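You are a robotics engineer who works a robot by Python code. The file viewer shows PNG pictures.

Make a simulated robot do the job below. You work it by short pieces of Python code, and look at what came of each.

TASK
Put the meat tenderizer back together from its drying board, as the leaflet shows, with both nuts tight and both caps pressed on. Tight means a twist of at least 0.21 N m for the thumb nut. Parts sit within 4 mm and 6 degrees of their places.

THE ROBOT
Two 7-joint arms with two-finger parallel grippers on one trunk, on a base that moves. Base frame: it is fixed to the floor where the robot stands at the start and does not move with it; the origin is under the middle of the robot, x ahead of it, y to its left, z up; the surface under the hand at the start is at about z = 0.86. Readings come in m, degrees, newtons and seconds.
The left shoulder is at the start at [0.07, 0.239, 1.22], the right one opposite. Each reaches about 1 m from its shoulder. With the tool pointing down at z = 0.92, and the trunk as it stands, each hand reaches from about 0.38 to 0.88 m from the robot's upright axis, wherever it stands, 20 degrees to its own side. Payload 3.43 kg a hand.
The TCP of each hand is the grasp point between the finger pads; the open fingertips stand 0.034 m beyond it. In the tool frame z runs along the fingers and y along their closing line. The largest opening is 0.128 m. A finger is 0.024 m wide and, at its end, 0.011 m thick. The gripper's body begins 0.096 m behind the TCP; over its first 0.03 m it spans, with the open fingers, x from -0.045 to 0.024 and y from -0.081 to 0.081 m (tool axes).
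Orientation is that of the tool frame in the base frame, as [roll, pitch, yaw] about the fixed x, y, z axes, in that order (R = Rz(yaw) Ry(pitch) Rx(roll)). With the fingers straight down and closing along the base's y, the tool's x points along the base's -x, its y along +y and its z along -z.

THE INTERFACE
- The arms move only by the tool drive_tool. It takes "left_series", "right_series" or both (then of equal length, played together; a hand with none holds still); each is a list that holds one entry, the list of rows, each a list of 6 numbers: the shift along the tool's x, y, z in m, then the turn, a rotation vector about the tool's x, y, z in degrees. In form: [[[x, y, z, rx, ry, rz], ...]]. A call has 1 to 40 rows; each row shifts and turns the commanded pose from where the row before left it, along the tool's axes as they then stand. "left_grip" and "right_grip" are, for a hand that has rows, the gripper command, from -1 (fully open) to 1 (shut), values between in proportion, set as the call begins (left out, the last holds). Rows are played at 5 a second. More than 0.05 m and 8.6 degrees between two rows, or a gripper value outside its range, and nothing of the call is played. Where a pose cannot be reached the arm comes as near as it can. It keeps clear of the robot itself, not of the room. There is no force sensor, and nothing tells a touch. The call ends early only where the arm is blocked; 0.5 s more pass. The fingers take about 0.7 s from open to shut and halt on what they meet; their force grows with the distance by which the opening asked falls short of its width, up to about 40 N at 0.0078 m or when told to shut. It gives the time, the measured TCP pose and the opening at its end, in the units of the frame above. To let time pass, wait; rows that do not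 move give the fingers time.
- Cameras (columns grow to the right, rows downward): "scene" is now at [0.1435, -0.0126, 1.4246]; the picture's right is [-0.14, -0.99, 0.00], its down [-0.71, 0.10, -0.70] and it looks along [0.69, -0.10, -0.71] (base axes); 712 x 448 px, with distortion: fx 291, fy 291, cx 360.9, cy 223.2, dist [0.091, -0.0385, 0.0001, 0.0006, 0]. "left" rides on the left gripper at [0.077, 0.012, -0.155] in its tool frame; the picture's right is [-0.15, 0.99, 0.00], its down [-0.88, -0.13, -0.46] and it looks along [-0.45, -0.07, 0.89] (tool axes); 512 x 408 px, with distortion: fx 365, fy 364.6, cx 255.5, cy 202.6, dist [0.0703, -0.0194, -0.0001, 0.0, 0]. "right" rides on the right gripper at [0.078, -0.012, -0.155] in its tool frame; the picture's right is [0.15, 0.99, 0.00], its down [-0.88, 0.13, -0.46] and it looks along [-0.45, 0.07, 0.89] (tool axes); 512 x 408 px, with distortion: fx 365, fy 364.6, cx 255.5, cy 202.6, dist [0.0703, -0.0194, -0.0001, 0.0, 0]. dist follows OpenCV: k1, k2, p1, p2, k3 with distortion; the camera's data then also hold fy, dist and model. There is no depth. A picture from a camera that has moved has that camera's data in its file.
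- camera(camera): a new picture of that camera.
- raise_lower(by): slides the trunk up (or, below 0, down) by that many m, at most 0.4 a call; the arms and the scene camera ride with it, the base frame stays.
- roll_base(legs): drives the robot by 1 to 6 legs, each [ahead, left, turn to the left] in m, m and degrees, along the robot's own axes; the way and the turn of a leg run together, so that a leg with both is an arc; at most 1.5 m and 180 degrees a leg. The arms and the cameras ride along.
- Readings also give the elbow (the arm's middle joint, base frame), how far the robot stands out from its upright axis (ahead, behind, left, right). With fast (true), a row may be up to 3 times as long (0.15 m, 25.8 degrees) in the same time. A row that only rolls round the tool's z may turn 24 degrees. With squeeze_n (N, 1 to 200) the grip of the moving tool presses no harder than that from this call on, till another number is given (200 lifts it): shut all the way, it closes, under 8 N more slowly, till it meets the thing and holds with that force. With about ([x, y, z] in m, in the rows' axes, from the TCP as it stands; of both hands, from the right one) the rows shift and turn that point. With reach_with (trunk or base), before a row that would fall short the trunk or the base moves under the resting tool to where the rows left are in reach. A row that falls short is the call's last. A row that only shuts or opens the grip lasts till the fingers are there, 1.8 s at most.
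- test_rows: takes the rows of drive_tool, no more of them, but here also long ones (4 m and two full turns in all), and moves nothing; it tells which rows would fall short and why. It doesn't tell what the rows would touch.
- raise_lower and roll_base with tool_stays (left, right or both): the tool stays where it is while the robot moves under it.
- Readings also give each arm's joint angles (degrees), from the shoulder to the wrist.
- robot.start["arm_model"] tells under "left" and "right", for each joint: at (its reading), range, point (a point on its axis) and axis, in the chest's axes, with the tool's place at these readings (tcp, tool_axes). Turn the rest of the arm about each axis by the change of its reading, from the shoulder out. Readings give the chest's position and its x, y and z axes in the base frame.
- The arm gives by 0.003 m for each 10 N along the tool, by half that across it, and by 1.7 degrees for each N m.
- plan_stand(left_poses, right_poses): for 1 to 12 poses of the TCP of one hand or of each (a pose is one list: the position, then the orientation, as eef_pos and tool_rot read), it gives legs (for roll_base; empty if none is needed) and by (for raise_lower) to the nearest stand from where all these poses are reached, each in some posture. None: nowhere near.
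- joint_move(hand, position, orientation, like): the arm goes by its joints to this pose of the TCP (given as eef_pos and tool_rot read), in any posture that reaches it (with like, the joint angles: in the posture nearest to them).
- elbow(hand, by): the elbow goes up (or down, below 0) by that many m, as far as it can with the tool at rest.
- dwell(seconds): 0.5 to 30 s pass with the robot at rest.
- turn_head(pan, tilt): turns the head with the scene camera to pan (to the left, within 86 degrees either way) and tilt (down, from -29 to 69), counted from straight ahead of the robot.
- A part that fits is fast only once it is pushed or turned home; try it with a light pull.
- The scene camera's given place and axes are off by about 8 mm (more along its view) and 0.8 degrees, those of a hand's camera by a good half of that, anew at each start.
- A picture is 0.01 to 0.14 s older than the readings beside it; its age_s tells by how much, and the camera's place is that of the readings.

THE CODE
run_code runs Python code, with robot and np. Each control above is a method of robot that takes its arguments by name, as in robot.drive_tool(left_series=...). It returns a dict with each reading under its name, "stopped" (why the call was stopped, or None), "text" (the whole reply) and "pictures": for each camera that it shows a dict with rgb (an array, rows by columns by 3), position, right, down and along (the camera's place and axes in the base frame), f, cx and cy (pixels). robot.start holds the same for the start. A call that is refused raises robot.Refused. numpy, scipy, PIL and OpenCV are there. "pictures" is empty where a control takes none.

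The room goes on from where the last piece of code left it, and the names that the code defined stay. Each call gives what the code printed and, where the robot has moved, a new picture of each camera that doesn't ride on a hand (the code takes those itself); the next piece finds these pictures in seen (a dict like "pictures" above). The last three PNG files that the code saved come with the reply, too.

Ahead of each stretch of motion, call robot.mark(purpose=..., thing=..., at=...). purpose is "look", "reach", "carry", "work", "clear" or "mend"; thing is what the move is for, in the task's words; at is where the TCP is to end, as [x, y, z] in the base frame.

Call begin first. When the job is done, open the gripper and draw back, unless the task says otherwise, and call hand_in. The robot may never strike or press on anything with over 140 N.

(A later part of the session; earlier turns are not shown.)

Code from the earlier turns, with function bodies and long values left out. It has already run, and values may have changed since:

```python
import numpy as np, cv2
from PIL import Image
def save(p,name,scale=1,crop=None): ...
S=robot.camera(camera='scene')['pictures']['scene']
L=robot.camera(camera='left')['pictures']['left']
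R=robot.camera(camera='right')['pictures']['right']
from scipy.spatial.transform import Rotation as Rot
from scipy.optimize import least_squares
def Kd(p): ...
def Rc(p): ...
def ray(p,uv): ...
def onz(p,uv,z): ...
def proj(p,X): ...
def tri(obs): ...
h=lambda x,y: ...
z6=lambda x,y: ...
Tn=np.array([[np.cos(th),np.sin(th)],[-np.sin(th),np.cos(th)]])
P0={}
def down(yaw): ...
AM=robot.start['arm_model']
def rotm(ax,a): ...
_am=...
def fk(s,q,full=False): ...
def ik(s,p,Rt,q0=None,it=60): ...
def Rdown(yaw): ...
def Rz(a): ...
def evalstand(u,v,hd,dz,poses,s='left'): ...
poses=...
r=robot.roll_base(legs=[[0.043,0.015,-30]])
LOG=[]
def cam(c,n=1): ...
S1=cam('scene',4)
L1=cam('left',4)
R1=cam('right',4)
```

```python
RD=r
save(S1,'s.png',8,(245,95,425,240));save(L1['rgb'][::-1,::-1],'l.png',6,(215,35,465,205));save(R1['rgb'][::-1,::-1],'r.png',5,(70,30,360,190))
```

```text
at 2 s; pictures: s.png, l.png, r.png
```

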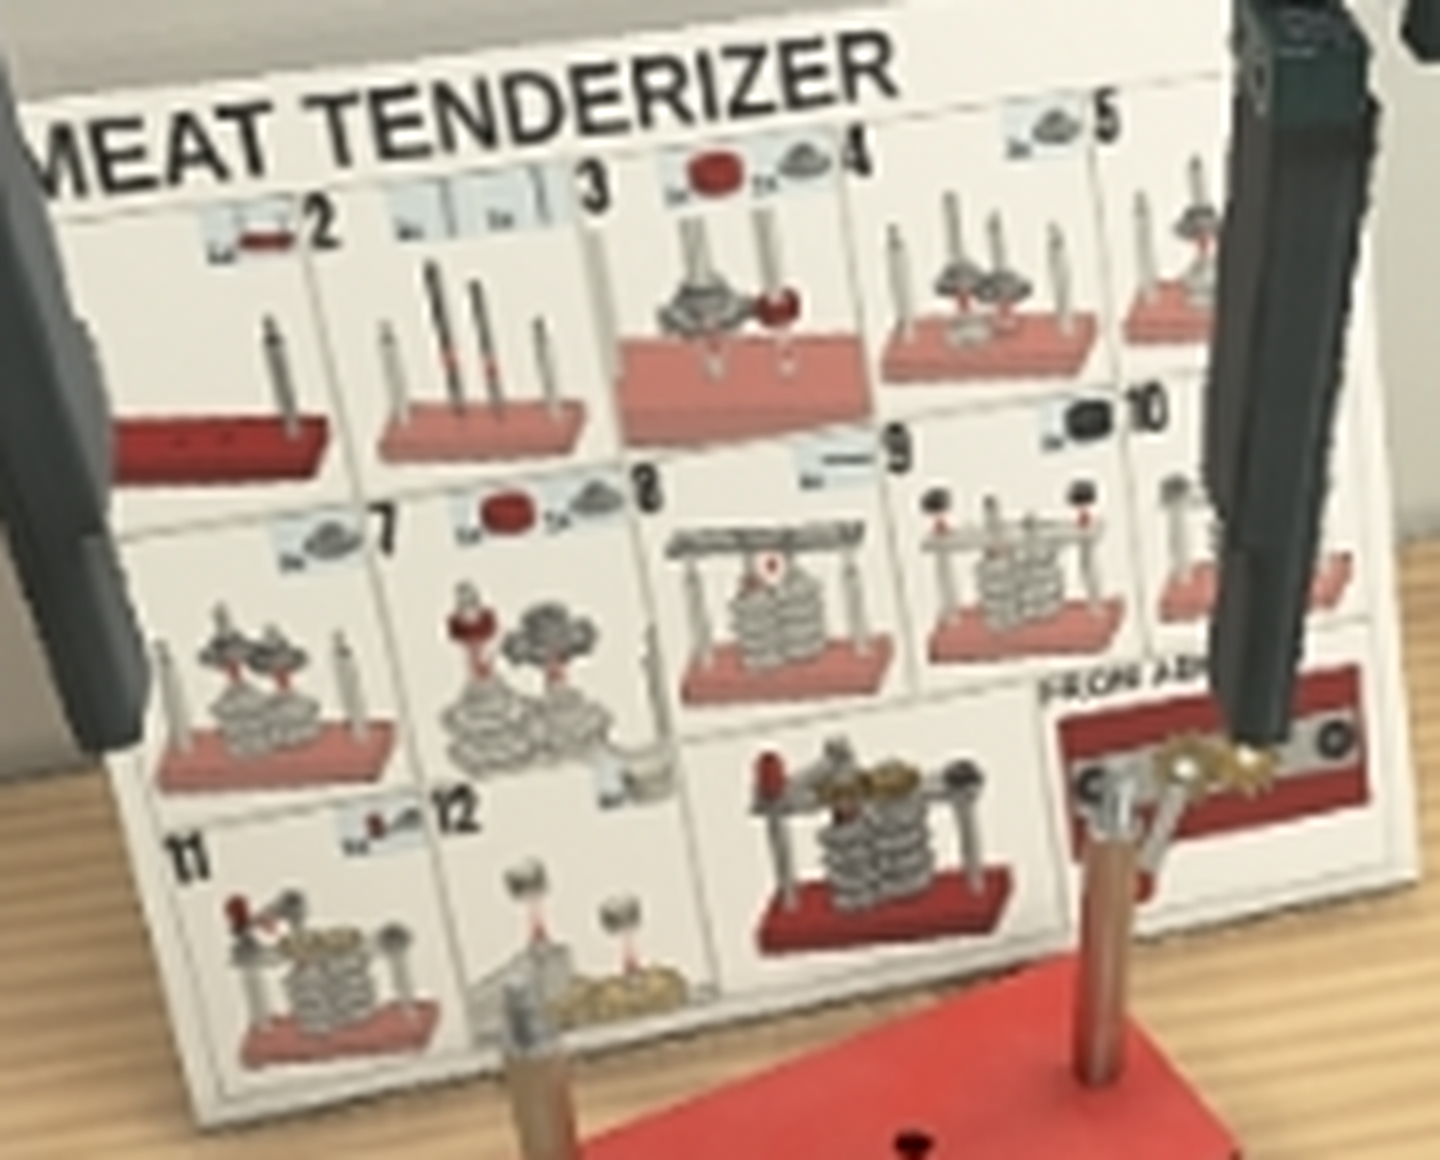

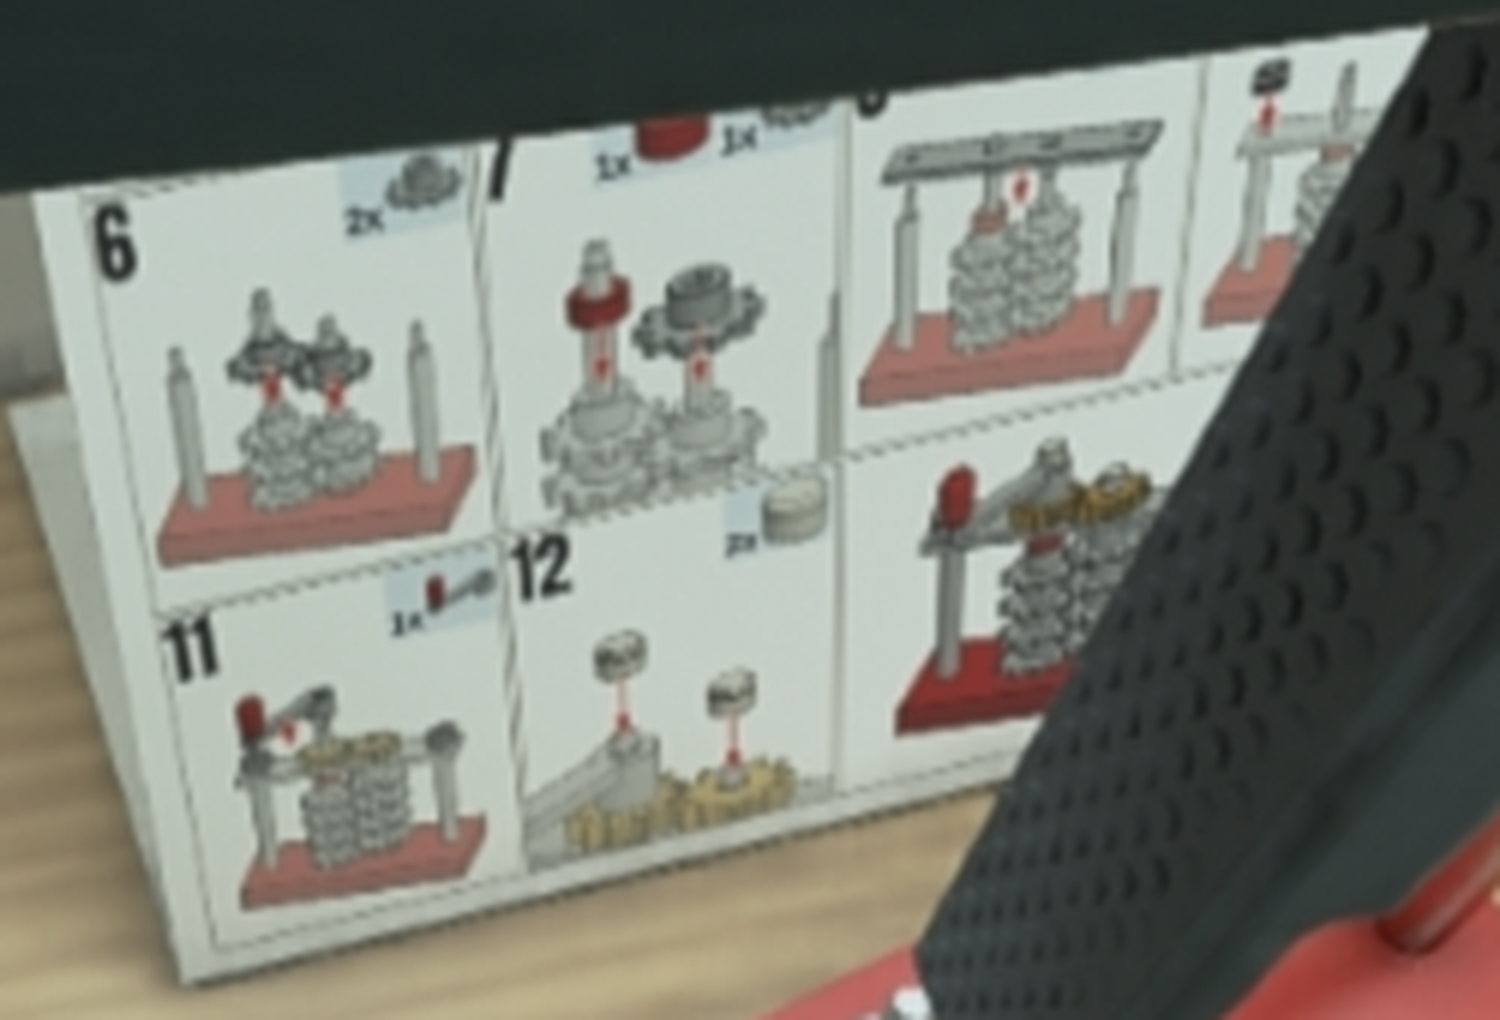

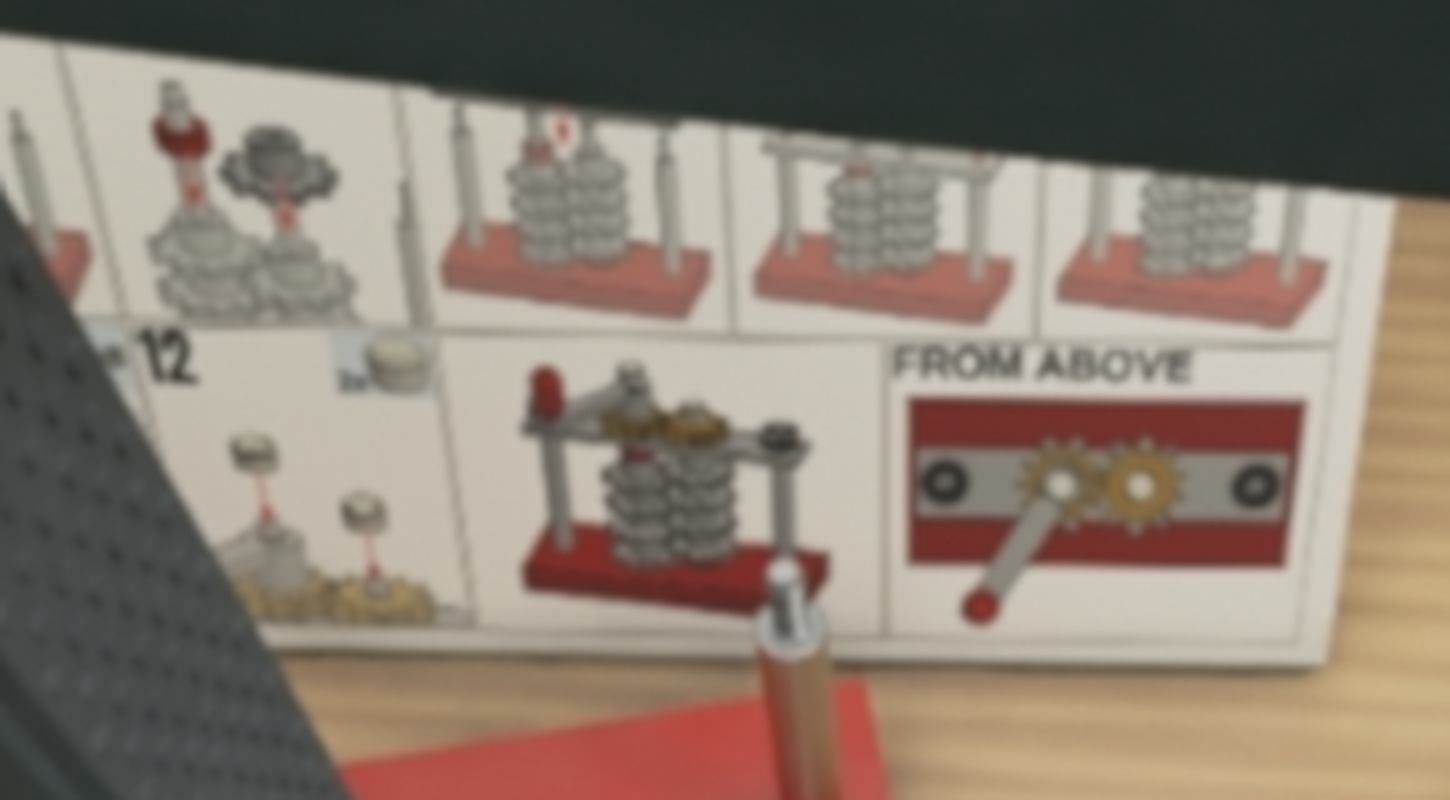

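```python
robot.mark(purpose='look',thing='drying board and shafts',at=[0.554,-0.12,1.19])
r=robot.turn_head(pan=16,tilt=45);RD=r;print(r['text'])
S2=cam('scene',4);save(S2,'s.png',2)
```

```text
t: 3.1
left_eef_pos: [0.5529, -0.1181, 1.1895]
left_tool_rot: [179.9, -0.2, 149.8]
left_gripper_width: 0.1282
left_joint angles: [101.6, 34.9, -70.4, 113.3, -70.0, 109.6, -96.5]
left_elbow: [0.6488, 0.1812, 1.3044]
right_eef_pos: [0.3672, -0.4091, 1.1772]
right_tool_rot: [-179.9, -0.2, 149.8]
right_gripper_width: 0.1281
right_joint angles: [94.6, 39.4, -61.9, 118.0, -71.0, 115.1, -96.2]
right_elbow: [0.1597, -0.6292, 1.2662]
trunk travel left (down, up): [-0.7, 0.24]
robot x, y, heading: [0.0453, -0.0004, -30.1]
stands out: [0.546, 0.299, 0.537, 0.571]
chest position: [0.0494, 0.0008, 1.219]
chest axes: [[0.8644, -0.5029, -0.0041], [0.5029, 0.8644, 0.0002], [0.0035, -0.0022, 1.0]]
head pan, tilt: [16.0, 45.1]
at 3 s; pictures: scene, s.png
```

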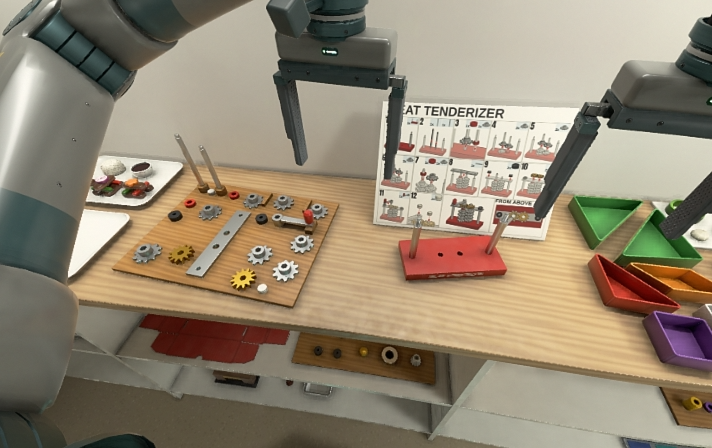

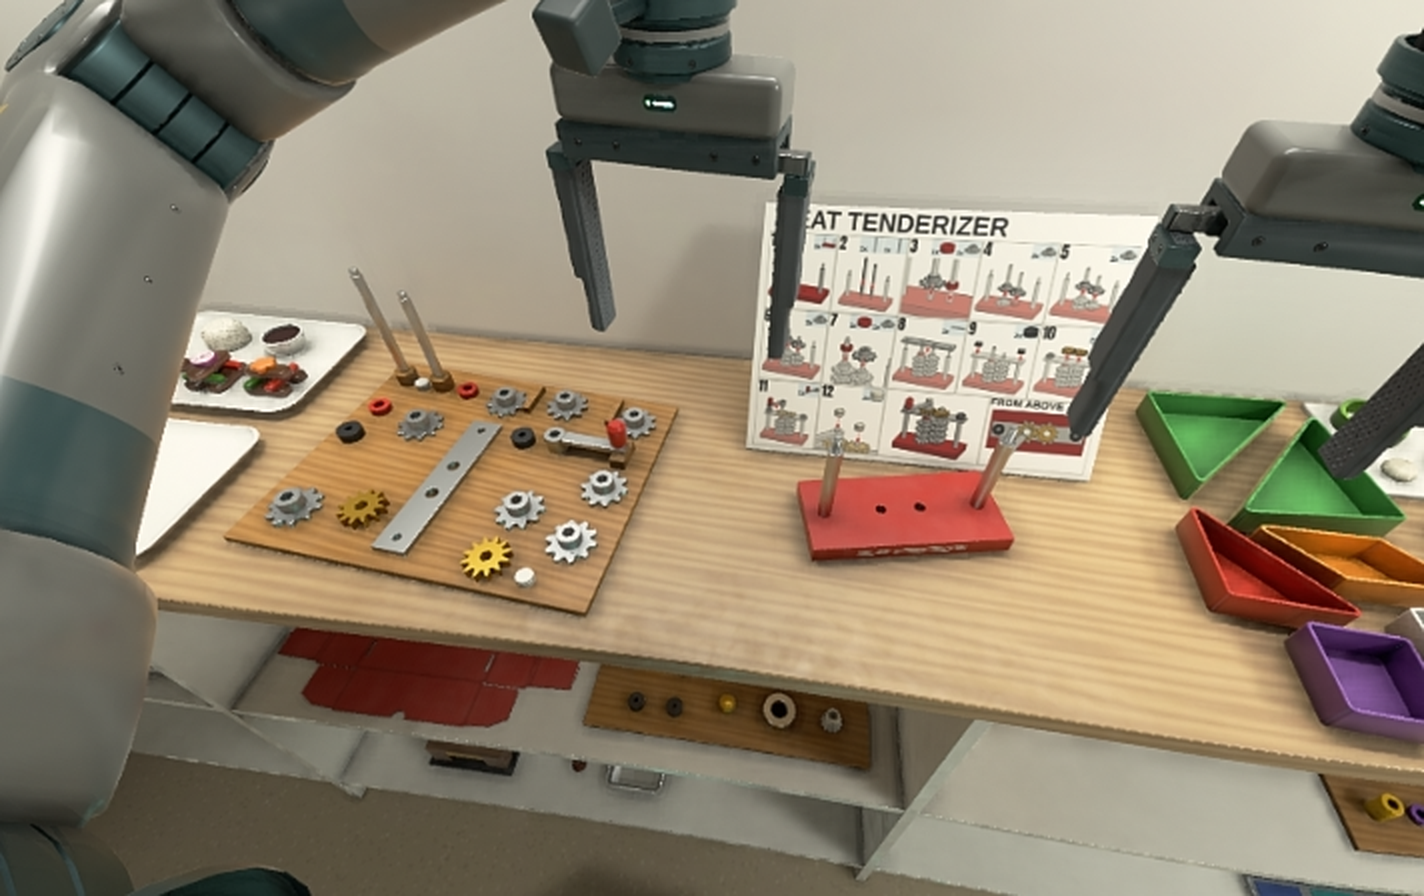

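```python
L2=cam('left',4);R2=cam('right',4)
for p in (L1,L2,R1,R2): print(p['position'],p['right'],p['along'])
print(np.abs(L1['f32']-L2['f32']).mean())
for a,b in((L1,L2),(R1,R2)):
    print(cv2.phaseCorrelate(a['f32'][50:250,100:400].mean(2),b['f32'][50:250,100:400].mean(2)))
def vert(p,uv,xy):
    v=ray(p,uv)[0];o=p['position'];t=np.dot(np.array(xy)-o[:2],v[:2])/np.dot(v[:2],v[:2]);return o+t*v
A=onz(S2,h(405,372),.89);B=onz(S2,h(442,379),.89);print(A,B)
print(vert(S2,h(354,270),A[:2]),vert(S2,h(402,293),B[:2]))
save(S2,'s.png',10,(160,125,270,225))
```

```text
[ 0.4914 -0.0703  1.3442] [0.625  0.7806 0.0026] [ 0.3549 -0.2812 -0.8916]
[ 0.4932 -0.0692  1.3452] [ 0.624   0.7814 -0.0001] [ 0.3549 -0.2834 -0.8909]
[ 0.294  -0.3814  1.334 ] [0.3714 0.9285 0.0043] [ 0.4233 -0.1651 -0.8909]
[ 0.2926 -0.3801  1.3336] [0.3703 0.9289 0.0022] [ 0.4237 -0.1669 -0.8903]
6.0410914
((-0.6829859808340473, 0.3395621797958057), 0.9894340642293294)
((-0.4786816987530358, -0.011201683822122277), 0.9418458480834961)
[0.9525 0.231  0.89  ] [0.9236 0.1796 0.89  ]
[0.9527 0.2304 1.0486] [0.9233 0.1807 1.0274]
at 3 s; pictures: s.png
```

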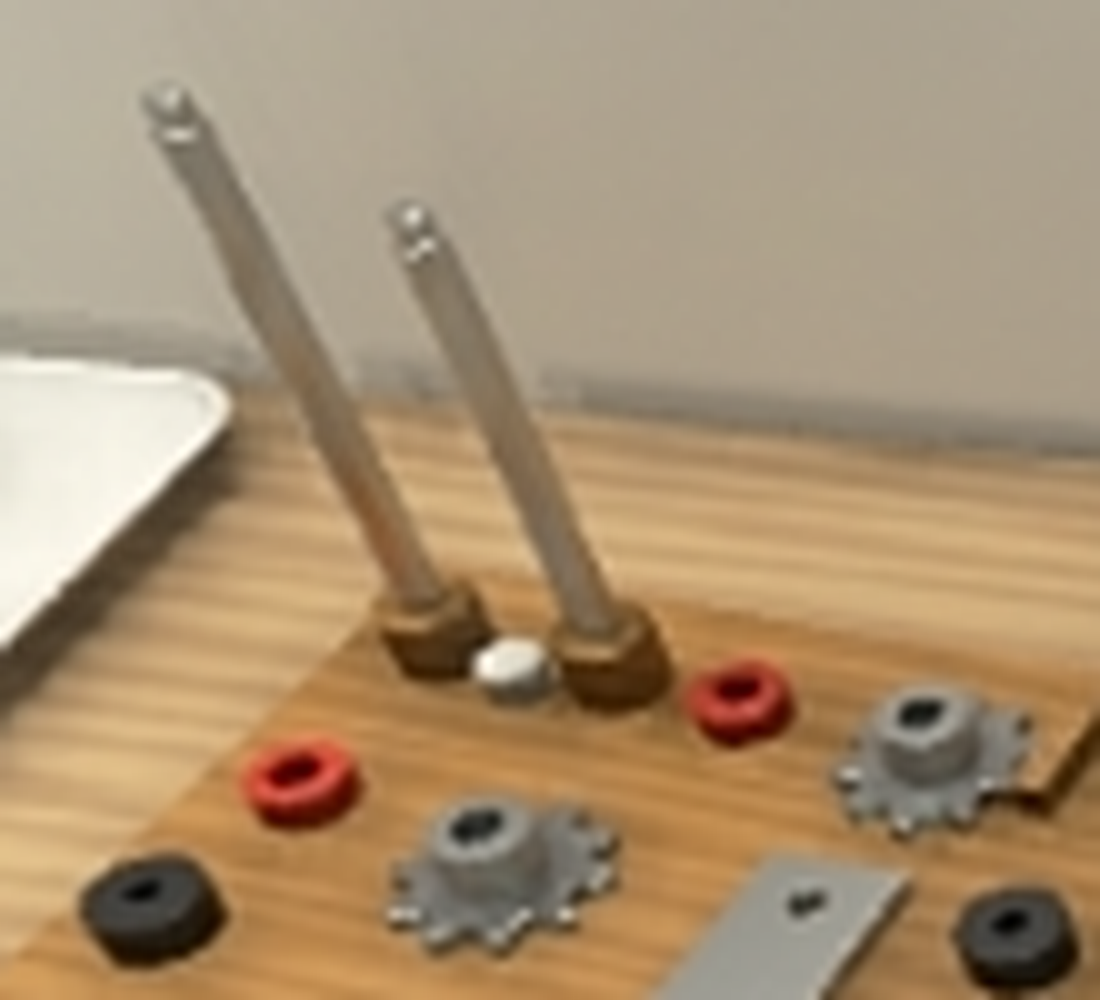

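```python
from scipy.spatial.transform import Slerp
def pose_of(r,s): return np.array(r[s+'_eef_pos']),Rot.from_euler('xyz',r[s+'_tool_rot'],degrees=True).as_matrix()
CMD={s:pose_of(RD,s) for s in('left','right')}
def yaw_of(Rm): return np.degrees(np.arctan2(-Rm[1,0],-Rm[0,0]))
def path(s,wps,v=0.22,w=38,blend=0.03,ease=True,start=None):
    p0,R0=start or CMD[s]
    P=[np.array(p0)];Q=[R0]
    for p,Rm in wps:
        P.append(np.array(p,float));Q.append(Q[-1] if Rm is None else (Rdown(Rm) if np.isscalar(Rm) else Rm))
    P=np.array(P);Qr=Rot.from_matrix(np.array(Q))
    vs=np.broadcast_to(v,(len(P)-1,))
    d=np.linalg.norm(np.diff(P,axis=0),axis=1);a=np.degrees((Qr[:-1].inv()*Qr[1:]).magnitude())
    T=np.r_[0,np.cumsum(np.maximum(np.maximum(d/vs,a/w),1e-4))]
    dt=0.005;tt=np.arange(0,T[-1]+dt,dt).clip(0,T[-1])
    X=np.c_[tuple(np.interp(tt,T,P[:,i]) for i in range(3))];q=Slerp(T,Qr)(tt).as_quat()
    for i in range(1,len(q)):
        if q[i]@q[i-1]<0:q[i]*=-1
    k=int(min(0.3,T[-1]*0.5)/dt) if ease else 0
    Y=np.c_[X,q]
    if k>1:
        Y=np.vstack([np.repeat(Y[:1],k,0),Y,np.repeat(Y[-1:],k,0)]);Y=np.c_[tuple(np.convolve(Y[:,i],np.ones(k)/k,'valid') for i in range(7))]
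    n=max(1,int(np.ceil((len(Y)-1)*dt/0.2-1e-6)));idx=np.linspace(0,len(Y)-1,n+1)[1:]
    Z=np.c_[tuple(np.interp(idx,np.arange(len(Y)),Y[:,i]) for i in range(7))]
    out=[(z[:3],Rot.from_quat(z[3:]).as_matrix()) for z in Z];out[-1]=(P[-1],Q[-1]);return out
def rows_of(s,ps):
    p,Rm=CMD[s];rows=[]
    for p2,R2_ in ps:
        rows.append([float(x) for x in np.r_[Rm.T@(p2-p),Rot.from_matrix(Rm.T@R2_).as_rotvec(degrees=True)]]);p,Rm=p2,R2_
    return rows
HIST=[]
def gval(wd): return float(np.clip(1-2*wd/0.128,-1,1))
def report(s):
    p,Rm=pose_of(RD,s);e=(p-CMD[s][0])*1e3;er=Rot.from_matrix(Rm@CMD[s][1].T).as_rotvec(degrees=True)
    print(s,'t',RD['t'],'pos',p,'yaw %.1f'%yaw_of(Rm),'err mm',e.round(1),'deg',er.round(2),'w',RD[s+'_gripper_width'],'q',RD[s+'_joint angles'],'chz',RD['chest position'][2],'stop',RD['stopped'])
def play(left=None,right=None,lg=None,rg=None,quiet=False,**kw):
    global RD
    n=max(len(left or []),len(right or []));D={}
    for s,ps in(('left',left),('right',right)):
        if ps: D[s]=list(ps)+[ps[-1]]*(n-len(ps))
    for i in range(0,n,40):
        a=dict(kw)
        for s,ps in D.items(): a[s+'_series']=[rows_of(s,ps[i:i+40])]
        if lg is not None:a['left_grip']=lg
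        if rg is not None:a['right_grip']=rg
        RD=robot.drive_tool(**a)
        for s,ps in D.items(): CMD[s]=ps[i:i+40][-1]
        HIST.append((dict(CMD),{k:v for k,v in RD.items() if k!='pictures'}))
        if RD['stopped']: print('STOPPED',RD['text']);break
    if not quiet:
        for s in D: report(s)
    return RD
def test(s,ps):
    r=robot.test_rows(**{s+'_series':[rows_of(s,ps)]});print(r['text'])
def cam(c,n=3):
    acc=None
    for i in range(n):
        p=robot.camera(camera=c)['pictures'][c]
        acc=p['rgb'].astype(np.float32) if acc is None else acc+p['rgb']
    p=dict(p);p['f32']=acc/n;p['rgb']=np.clip(acc/n+.5,0,255).astype(np.uint8);p['cam']=c
    p['rd']={k:v for k,v in RD.items() if k not in('pictures','text')};p['cmd']=dict(CMD)
    p['id']=len(LOG);LOG.append(p);return p
def show(p,name,scale=2,crop=None):
    a=p['rgb']
    if crop: x0,y0,x1,y1=crop;a=a[y0:y1,x0:x1]
    save(a,name,scale)
test('left',path('left',[([.68,.03,1.13],5),([.83,.14,1.10],35),([.9525,.231,1.11],55),([.9525,.231,0.99],55)]))
robot.mark(purpose='reach',thing='long shaft',at=[0.9525,0.231,0.99])
play(left=path('left',[([.68,.03,1.13],5)]))
print(RD['text'])
L3=cam('left');show(L3,'l.png')
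```

```text
every row is in reach
left t 5.0 pos [0.6824 0.0305 1.1301] yaw 5.0 err mm [2.4 0.5 0.1] deg [ 0.23 -0.28  0.  ] w 0.1282 q [105.9, 58.7, -87.5, 110.8, -76.7, 102.0, -91.1] chz 1.2211 stop None
t: 5.0
left_eef_pos: [0.6824, 0.0305, 1.1301]
left_tool_rot: [179.8, 0.3, -175.0]
left_gripper_width: 0.1282
left_joint angles: [105.9, 58.7, -87.5, 110.8, -76.7, 102.0, -91.1]
left_elbow: [0.6095, 0.3561, 1.292]
right_eef_pos: [0.3676, -0.4087, 1.1772]
right_tool_rot: [-179.9, -0.2, 149.8]
right_gripper_width: 0.1281
right_joint angles: [94.4, 39.5, -61.9, 118.1, -71.2, 115.0, -96.3]
right_elbow: [0.1624, -0.6317, 1.2674]
left joints allow a turn about the tool's z of: [80.0, -270.0]
trunk travel left (down, up): [-0.7, 0.24]
robot x, y, heading: [0.0453, -0.0005, -30.1]
stands out: [0.593, 0.299, 0.663, 0.571]
chest position: [0.0486, 0.0012, 1.2211]
chest axes: [[0.8643, -0.5029, -0.004], [0.5029, 0.8643, -0.0004], [0.0036, -0.0016, 1.0]]
head pan, tilt: [16.0, 45.1]
at 5 s; pictures: scene, l.png
```

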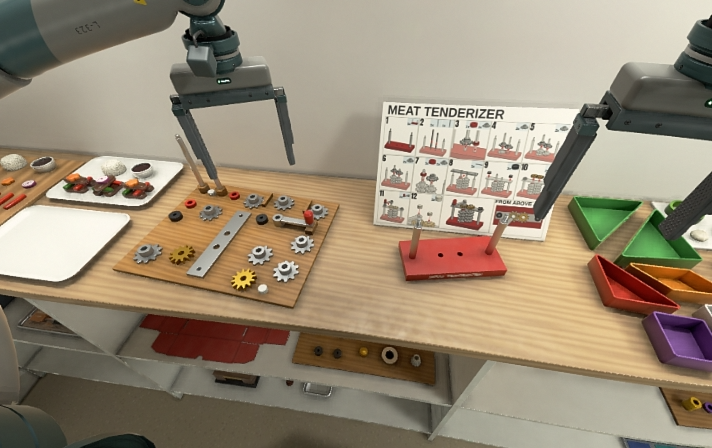

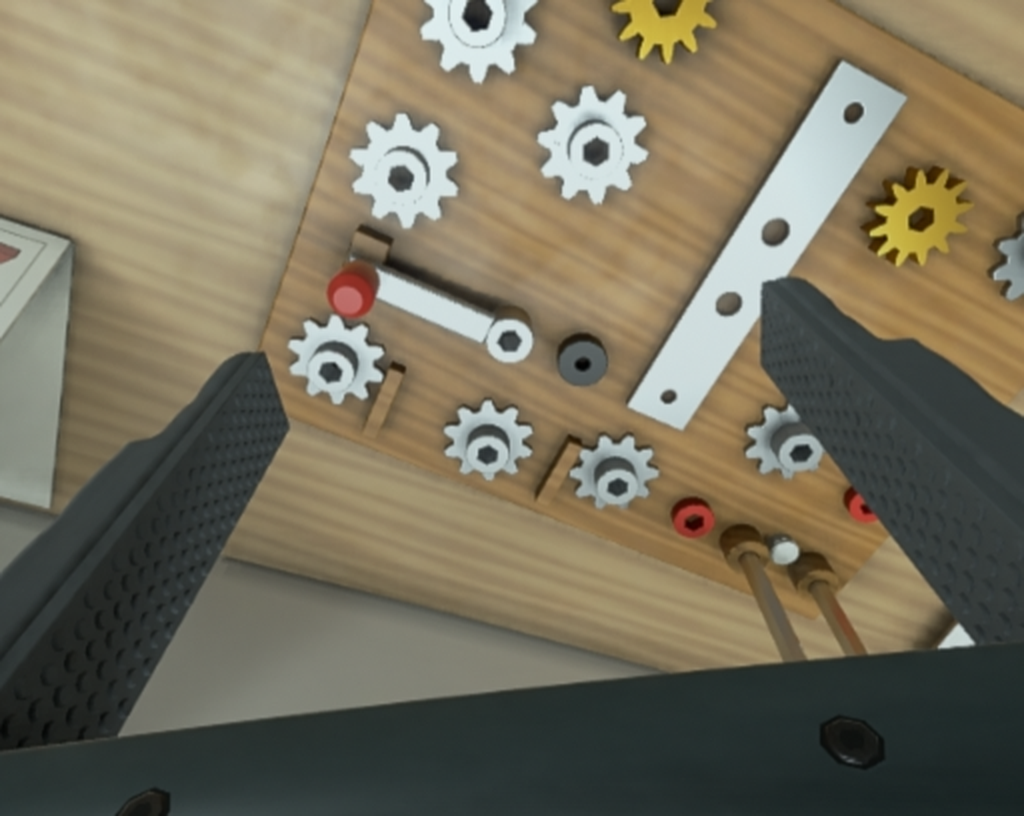

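```python
def sync(s,a=0.6):
    p,Rm=pose_of(RD,s);c,Rc_=CMD[s]
    CMD[s]=(c+a*(p-c),Rot.from_rotvec(a*Rot.from_matrix(Rm@Rc_.T).as_rotvec()).as_matrix()@Rc_)
sync('left',.7)
play(left=path('left',[([.82,.135,1.10],38)]),lg=gval(0.07))
L4=cam('left');show(L4,'l.png')
```

```text
left t 7.4 pos [0.8189 0.1359 1.1001] yaw 37.8 err mm [-1.1  0.9  0.1] deg [-0.12  0.16 -0.2 ] w 0.0701 q [102.9, 63.7, -90.4, 87.7, -84.7, 101.1, -87.5] chz 1.2215 stop None
at 7 s; pictures: scene, l.png
```

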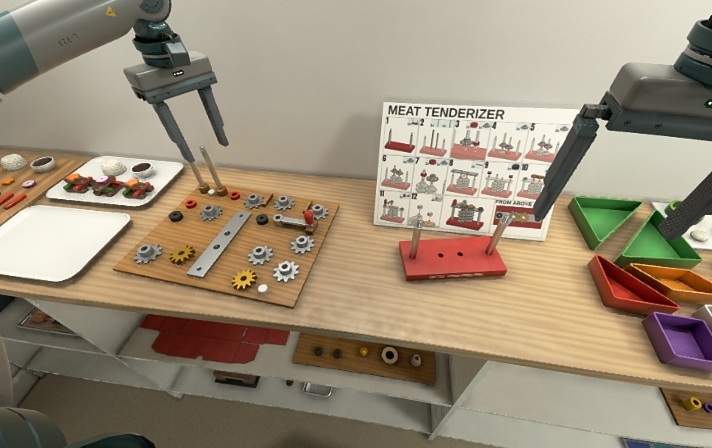

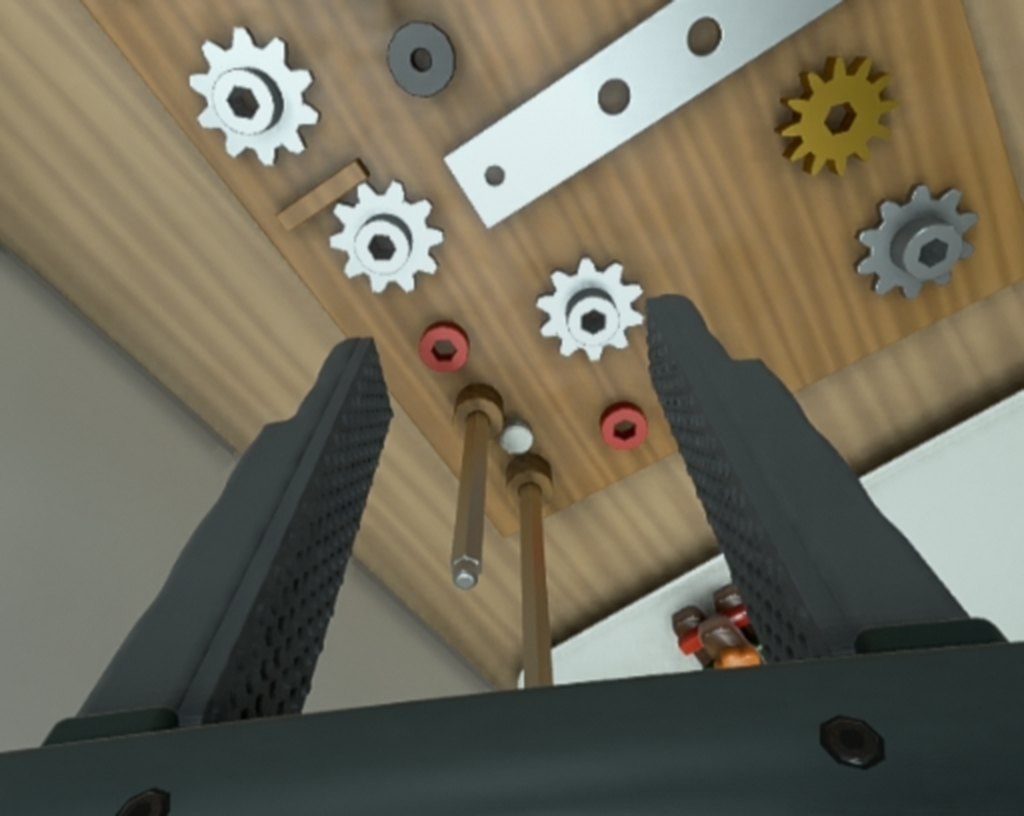

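```python
sync('left',.4)
play(left=path('left',[([.938,.216,1.10],52)]))
L5=cam('left');show(L5,'l.png');show(L4,'r.png',8,(200,150,330,310));show(L5,'s.png',7,(170,70,340,230))
```

```text
left t 8.8 pos [0.9355 0.2165 1.1011] yaw 52.0 err mm [-2.5  0.5  1.1] deg [-0.55  0.43 -0.  ] w 0.0701 q [101.6, 56.1, -90.5, 51.9, -89.9, 101.1, -101.9] chz 1.2215 stop None
at 9 s; pictures: scene, l.png, r.png, s.png
```

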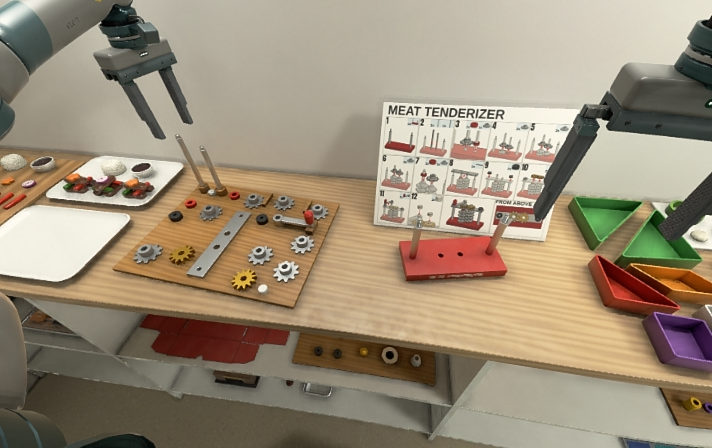

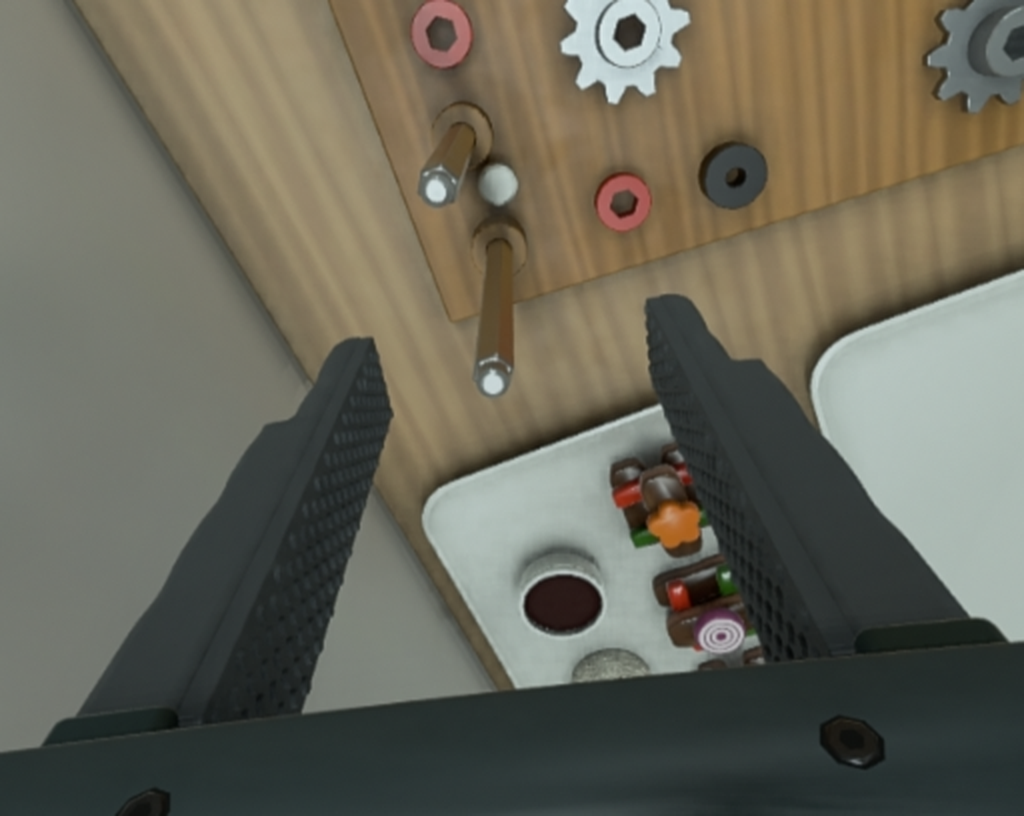

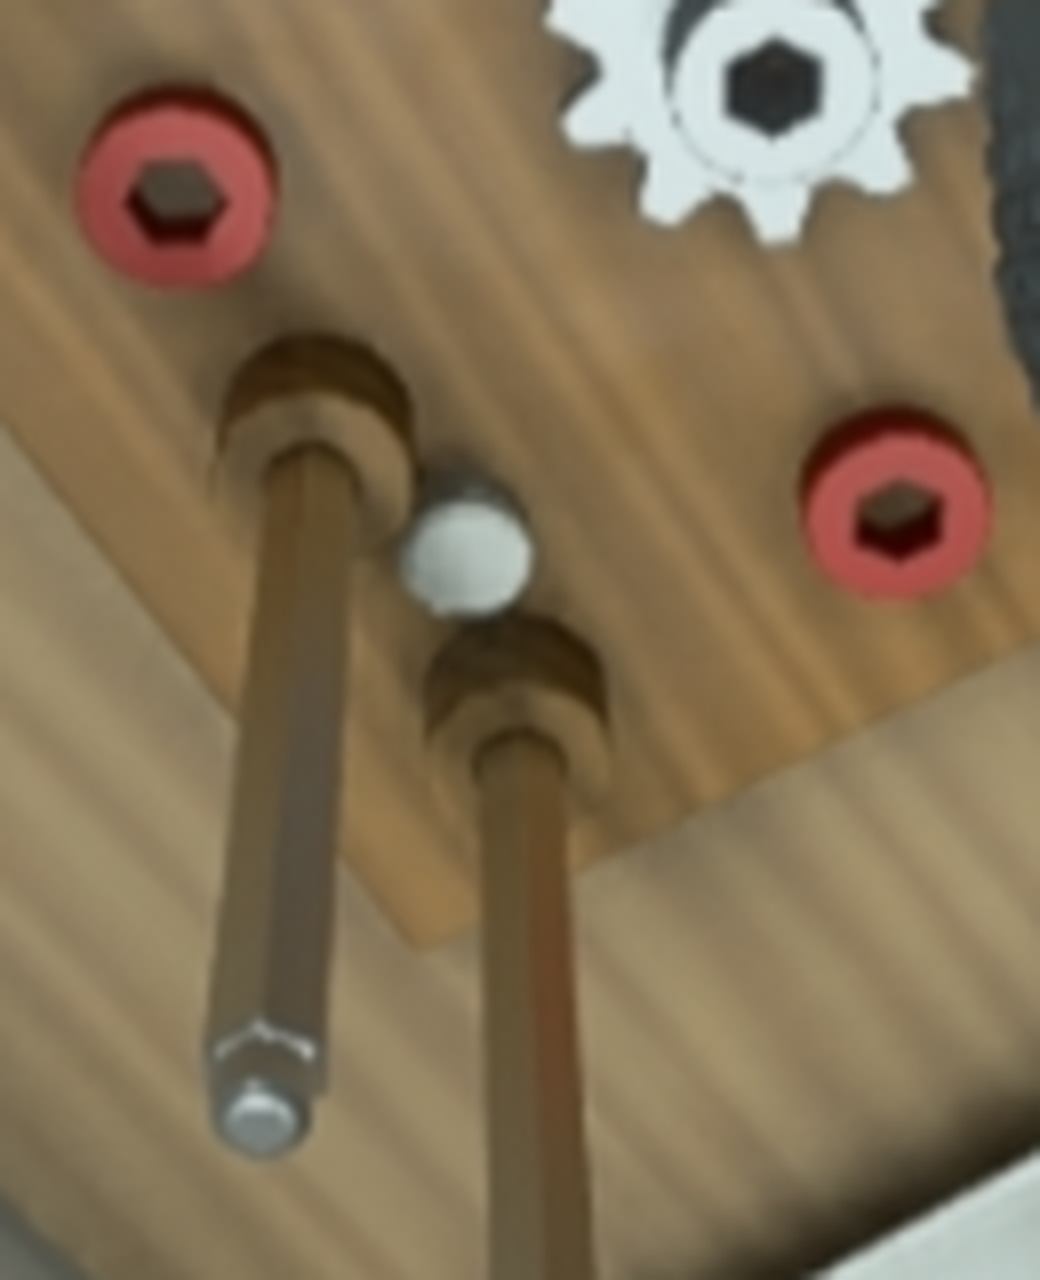

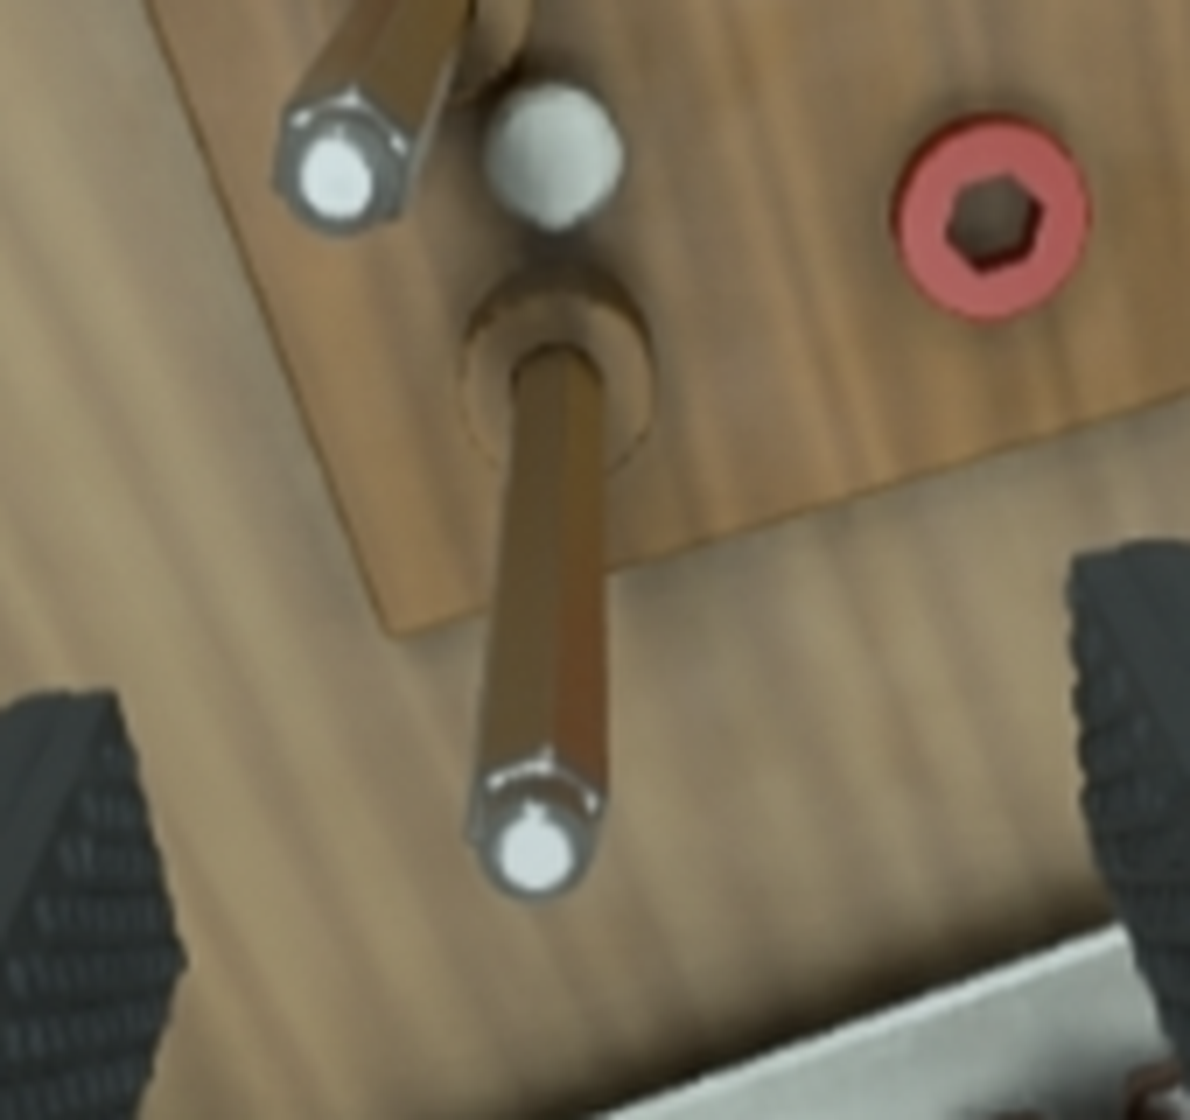

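```python
from scipy.ndimage import map_coordinates,gaussian_filter,gaussian_filter1d
for p in (L,R,S):
    p['f32']=p['rgb'].astype(np.float32);p['rd']=robot.start
L['cam']='left';R['cam']='right';S['cam']='scene'
for s,views in(('left',(L,L2,L3,L4,L5)),('right',(R,R2))):
    for p in views:
        tp,tR=pose_of(p['rd'],s);print(s,tR.T@(p['position']-tp),Rot.from_matrix(tR.T@Rc(p)).as_rotvec(degrees=True))
def hexpts(af,n=5,m=0.18):
    Rr=af/np.sqrt(3);V=np.array([[Rr*np.cos(k*np.pi/3),Rr*np.sin(k*np.pi/3)] for k in range(7)]);t=np.linspace(m,1-m,n)[:,None]
    return np.vstack([V[k]*(1-t)+V[k+1]*t for k in range(6)]),np.vstack([np.repeat([(V[k+1]-V[k])/Rr],n,0) for k in range(6)])
def circpts(d,n=36):
    a=np.arange(n)*2*np.pi/n;return d/2*np.c_[np.cos(a),np.sin(a)],np.c_[-np.sin(a),np.cos(a)]
def edges(p,X,Tg,img,wd,pol,step=.25):
    u=proj(p,X).reshape(-1,2);u2=proj(p,X+1e-4*Tg).reshape(-1,2);t=u2-u;t/=np.linalg.norm(t,axis=1,keepdims=True)
    n=np.c_[-t[:,1],t[:,0]]   # outward for ccw contour seen from above
    s=np.arange(-wd-1,wd+1+1e-6,step);Q=u[:,None]+s[None,:,None]*n[:,None]
    H,W=img.shape[:2];ok=(Q[...,0].min(1)>1)&(Q[...,0].max(1)<W-2)&(Q[...,1].min(1)>1)&(Q[...,1].max(1)<H-2)
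    im=img if img.ndim==3 else img[...,None]
    g=np.stack([gaussian_filter1d(map_coordinates(im[...,c],[Q[...,1],Q[...,0]],order=1,mode='nearest'),.55/step,axis=1,order=1,mode='nearest')/step for c in range(im.shape[2])],-1)
    g=np.linalg.norm(g,axis=-1) if pol==0 else pol*g[...,0]
    k0=int(round(1/step));gi=g[:,k0:-k0]*np.exp(-.5*(s[k0:-k0]/(wd*1.2))**2);k=gi.argmax(1)+k0;i=np.arange(len(k))
    for _ in range(3): k=np.clip(k+(g[i,k+1]>g[i,k])-1*(g[i,k-1]>g[i,k]),1,len(s)-2)
    a,b,c=g[i,k-1],g[i,k],g[i,k+1];den=a-2*b+c;dk=np.where(den<-1e-9,.5*(a-c)/np.minimum(den,-1e-9),0).clip(-1,1)
    d=s[k]+dk*step;ok&=(np.abs(d)<=wd+.3)&(b>1.5)
    return u+d[:,None]*n,n,b,ok
def place(sh,x,y,z,a):
    P,Tg=sh;Q=Rz(a)[:2,:2];return np.c_[P@Q.T+[x,y],np.full(len(P),z)],np.c_[Tg@Q.T,np.zeros(len(P))]
def fitshape(p,fn,x0,img,pol,wds=(3,2,1.5,1.2),mask=None,scale=None,dbg=None):
    x=np.array(x0,float)
    for wd in wds:
        X,Tg=fn(x);e,n,b,ok=edges(p,X,Tg,img,wd,pol)
        if mask is not None: ok&=mask(X,e)
        if ok.sum()<len(x)+3: return None
        w=np.sqrt(np.minimum(b/np.median(b[ok]),1.2).clip(0,None))
        f=lambda y:(((proj(p,fn(y)[0])-e)*n).sum(1)*w)[ok]
        r=least_squares(f,x,loss='cauchy',f_scale=max(.25,wd/5),x_scale=scale if scale is not None else 'jac');x=r.x
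    if dbg is not None: dbg.append((proj(p,fn(x)[0]),e[ok]))
    return x,float(np.median(np.abs(r.fun))),ok.mean()
def gray(p): return p['f32'].mean(2)
def draw(p,name,dbg,scale=4,crop=None,pts=None):
    x0,y0,x1,y1=crop or (0,0,p['rgb'].shape[1],p['rgb'].shape[0])
    x0,y0=max(0,int(x0)),max(0,int(y0));x1,y1=int(x1),int(y1)
    a=cv2.resize(p['rgb'][y0:y1,x0:x1],None,fx=scale,fy=scale,interpolation=cv2.INTER_CUBIC)
    for m,e in dbg:
        for Q,col in((e,(0,255,0)),(m,(255,0,255))):
            if Q is None: continue
            for u in np.reshape(Q,(-1,2)):
                if np.isfinite(u).all() and abs(u).max()<3000: cv2.circle(a,(int(round((u[0]-x0+.5)*scale*4-2)),int(round((u[1]-y0+.5)*scale*4-2))),4 if scale<6 else 6,col,-1,cv2.LINE_AA,2)
    if name: Image.fromarray(a).save(name)
    return a
def fithex(p,uv,z,af=.013,img=None,dbg=None,a0=None):
    X=onz(p,uv,z);img=gray(p) if img is None else img
    r=fitshape(p,lambda x:place(circpts(x[2]),x[0],x[1],z,0),[X[0],X[1],af*1.05],img,1,wds=(3,2))
    if r is None: return None
    c=r[0];best=None
    for a in ((0,15,30,45) if a0 is None else (a0,)):
        d=[];r=fitshape(p,lambda x:place(hexpts(x[2]),x[0],x[1],z,x[3]),[c[0],c[1],c[2]/1.04,a],img,1,wds=(2,1.5,1.2),dbg=d)
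        if r and (best is None or r[1]<best[0][1]): best=(r,d)
    if best is None: return None
    if dbg is not None: dbg+=best[1]
    x=best[0][0];x[3]%=60;return x,best[0][1],proj(p,[x[0],x[1],z])
def fitcirc(p,uv,z,d,img=None,pol=1,dbg=None,wds=(3,2,1.5,1.2),mask=None):
    X=onz(p,uv,z);img=gray(p) if img is None else img
    r=fitshape(p,lambda x:place(circpts(x[2]),x[0],x[1],z,0),[X[0],X[1],d],img,pol,dbg=dbg,wds=wds,mask=mask)
    if r is None: return None
    return r[0],r[1],proj(p,[r[0][0],r[0][1],z])
r2=lambda x,y:h(1024-x,816-y)
picks={
 'L':(L,dict(st1=(796,478),st2=(632,610),st3=(497,645),st4=(394,630),st5=(267,584),st6=(299,460),st7=(436,433),st8=(336,362),g1=(683,453),g2=(469,339),crank=(395,554),sp1=(699,641),sp2=(566,659),h0=(618,391),h1=(581,465),h2=(558,513),h3=(528,576))),
 'L2':(L2,dict(st5=(1024-264,816-413),st6=(1024-271,816-585),st7=(1024-120,816-707),st8=(1024-263,816-735),crank=(1024-125,816-521))),
 'L3':(L3,dict(st2=(801,453),st3=(618,486),st4=(487,454),st5=(331,371),st6=(401,178),st7=(596,151),st8=(478,14),g1=(921,217),crank=(510,341),sp2=(693,521),h0=(853,112),h1=(776,231),h2=(729,303),h3=(669,396))),
 'L4':(L4,dict(st1=(932,252),st2=(593,321),st3=(382,247),st4=(243,103),g1=(840,118),sp1=(624,429),sp2=(444,349),h1=(704,36),h2=(614,97),h3=(494,175))),
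 'L5':(L5,dict(st2=(629,32),sp1=(623,202),sp2=(441,34)))}
def redness(p): f=p['f32'];return f[...,0]-f[...,1]
OBS=[];DB={}
for vn,(p,d) in picks.items():
    DB[vn]=[]
    for k,uv in d.items():
        z={'st':.894,'g1':.884,'g2':.884,'cr':.91,'sp':.884}.get(k[:2],.879)
        if k[0]=='h': r=fitcirc(p,h(*uv),z,.009 if k in('h0','h3') else .014,dbg=DB[vn])
        else: r=fithex(p,h(*uv),z,img=redness(p) if k[:2]=='sp' else None,dbg=DB[vn])
        if r: OBS.append((p,k,r[2]));print(vn,k,r[0],round(r[1],2))
draw(L3,'l.png',DB['L3'],3);draw(L4,'r.png',DB['L4'],3)
```

```text
left [ 0.0772  0.0114 -0.1549] [-20.1337 -23.1793  96.2878]
Traceback (most recent call last):
  File "code14", line 8, in <module>
    tp,tR=pose_of(p['rd'],s);print(s,tR.T@(p['position']-tp),Rot.from_matrix(tR.T@Rc(p)).as_rotvec(degrees=True))
          ~~~~~~~^^^^^^^^^^^
  File "code11", line 3, in pose_of
    def pose_of(r,s): return np.array(r[s+'_eef_pos']),Rot.from_euler('xyz',r[s+'_tool_rot'],degrees=True).as_matrix()
                                      ~^^^^^^^^^^^^^^
KeyError: 'left_eef_pos'
at 9 s; pictures: none, as the robot has not moved
```

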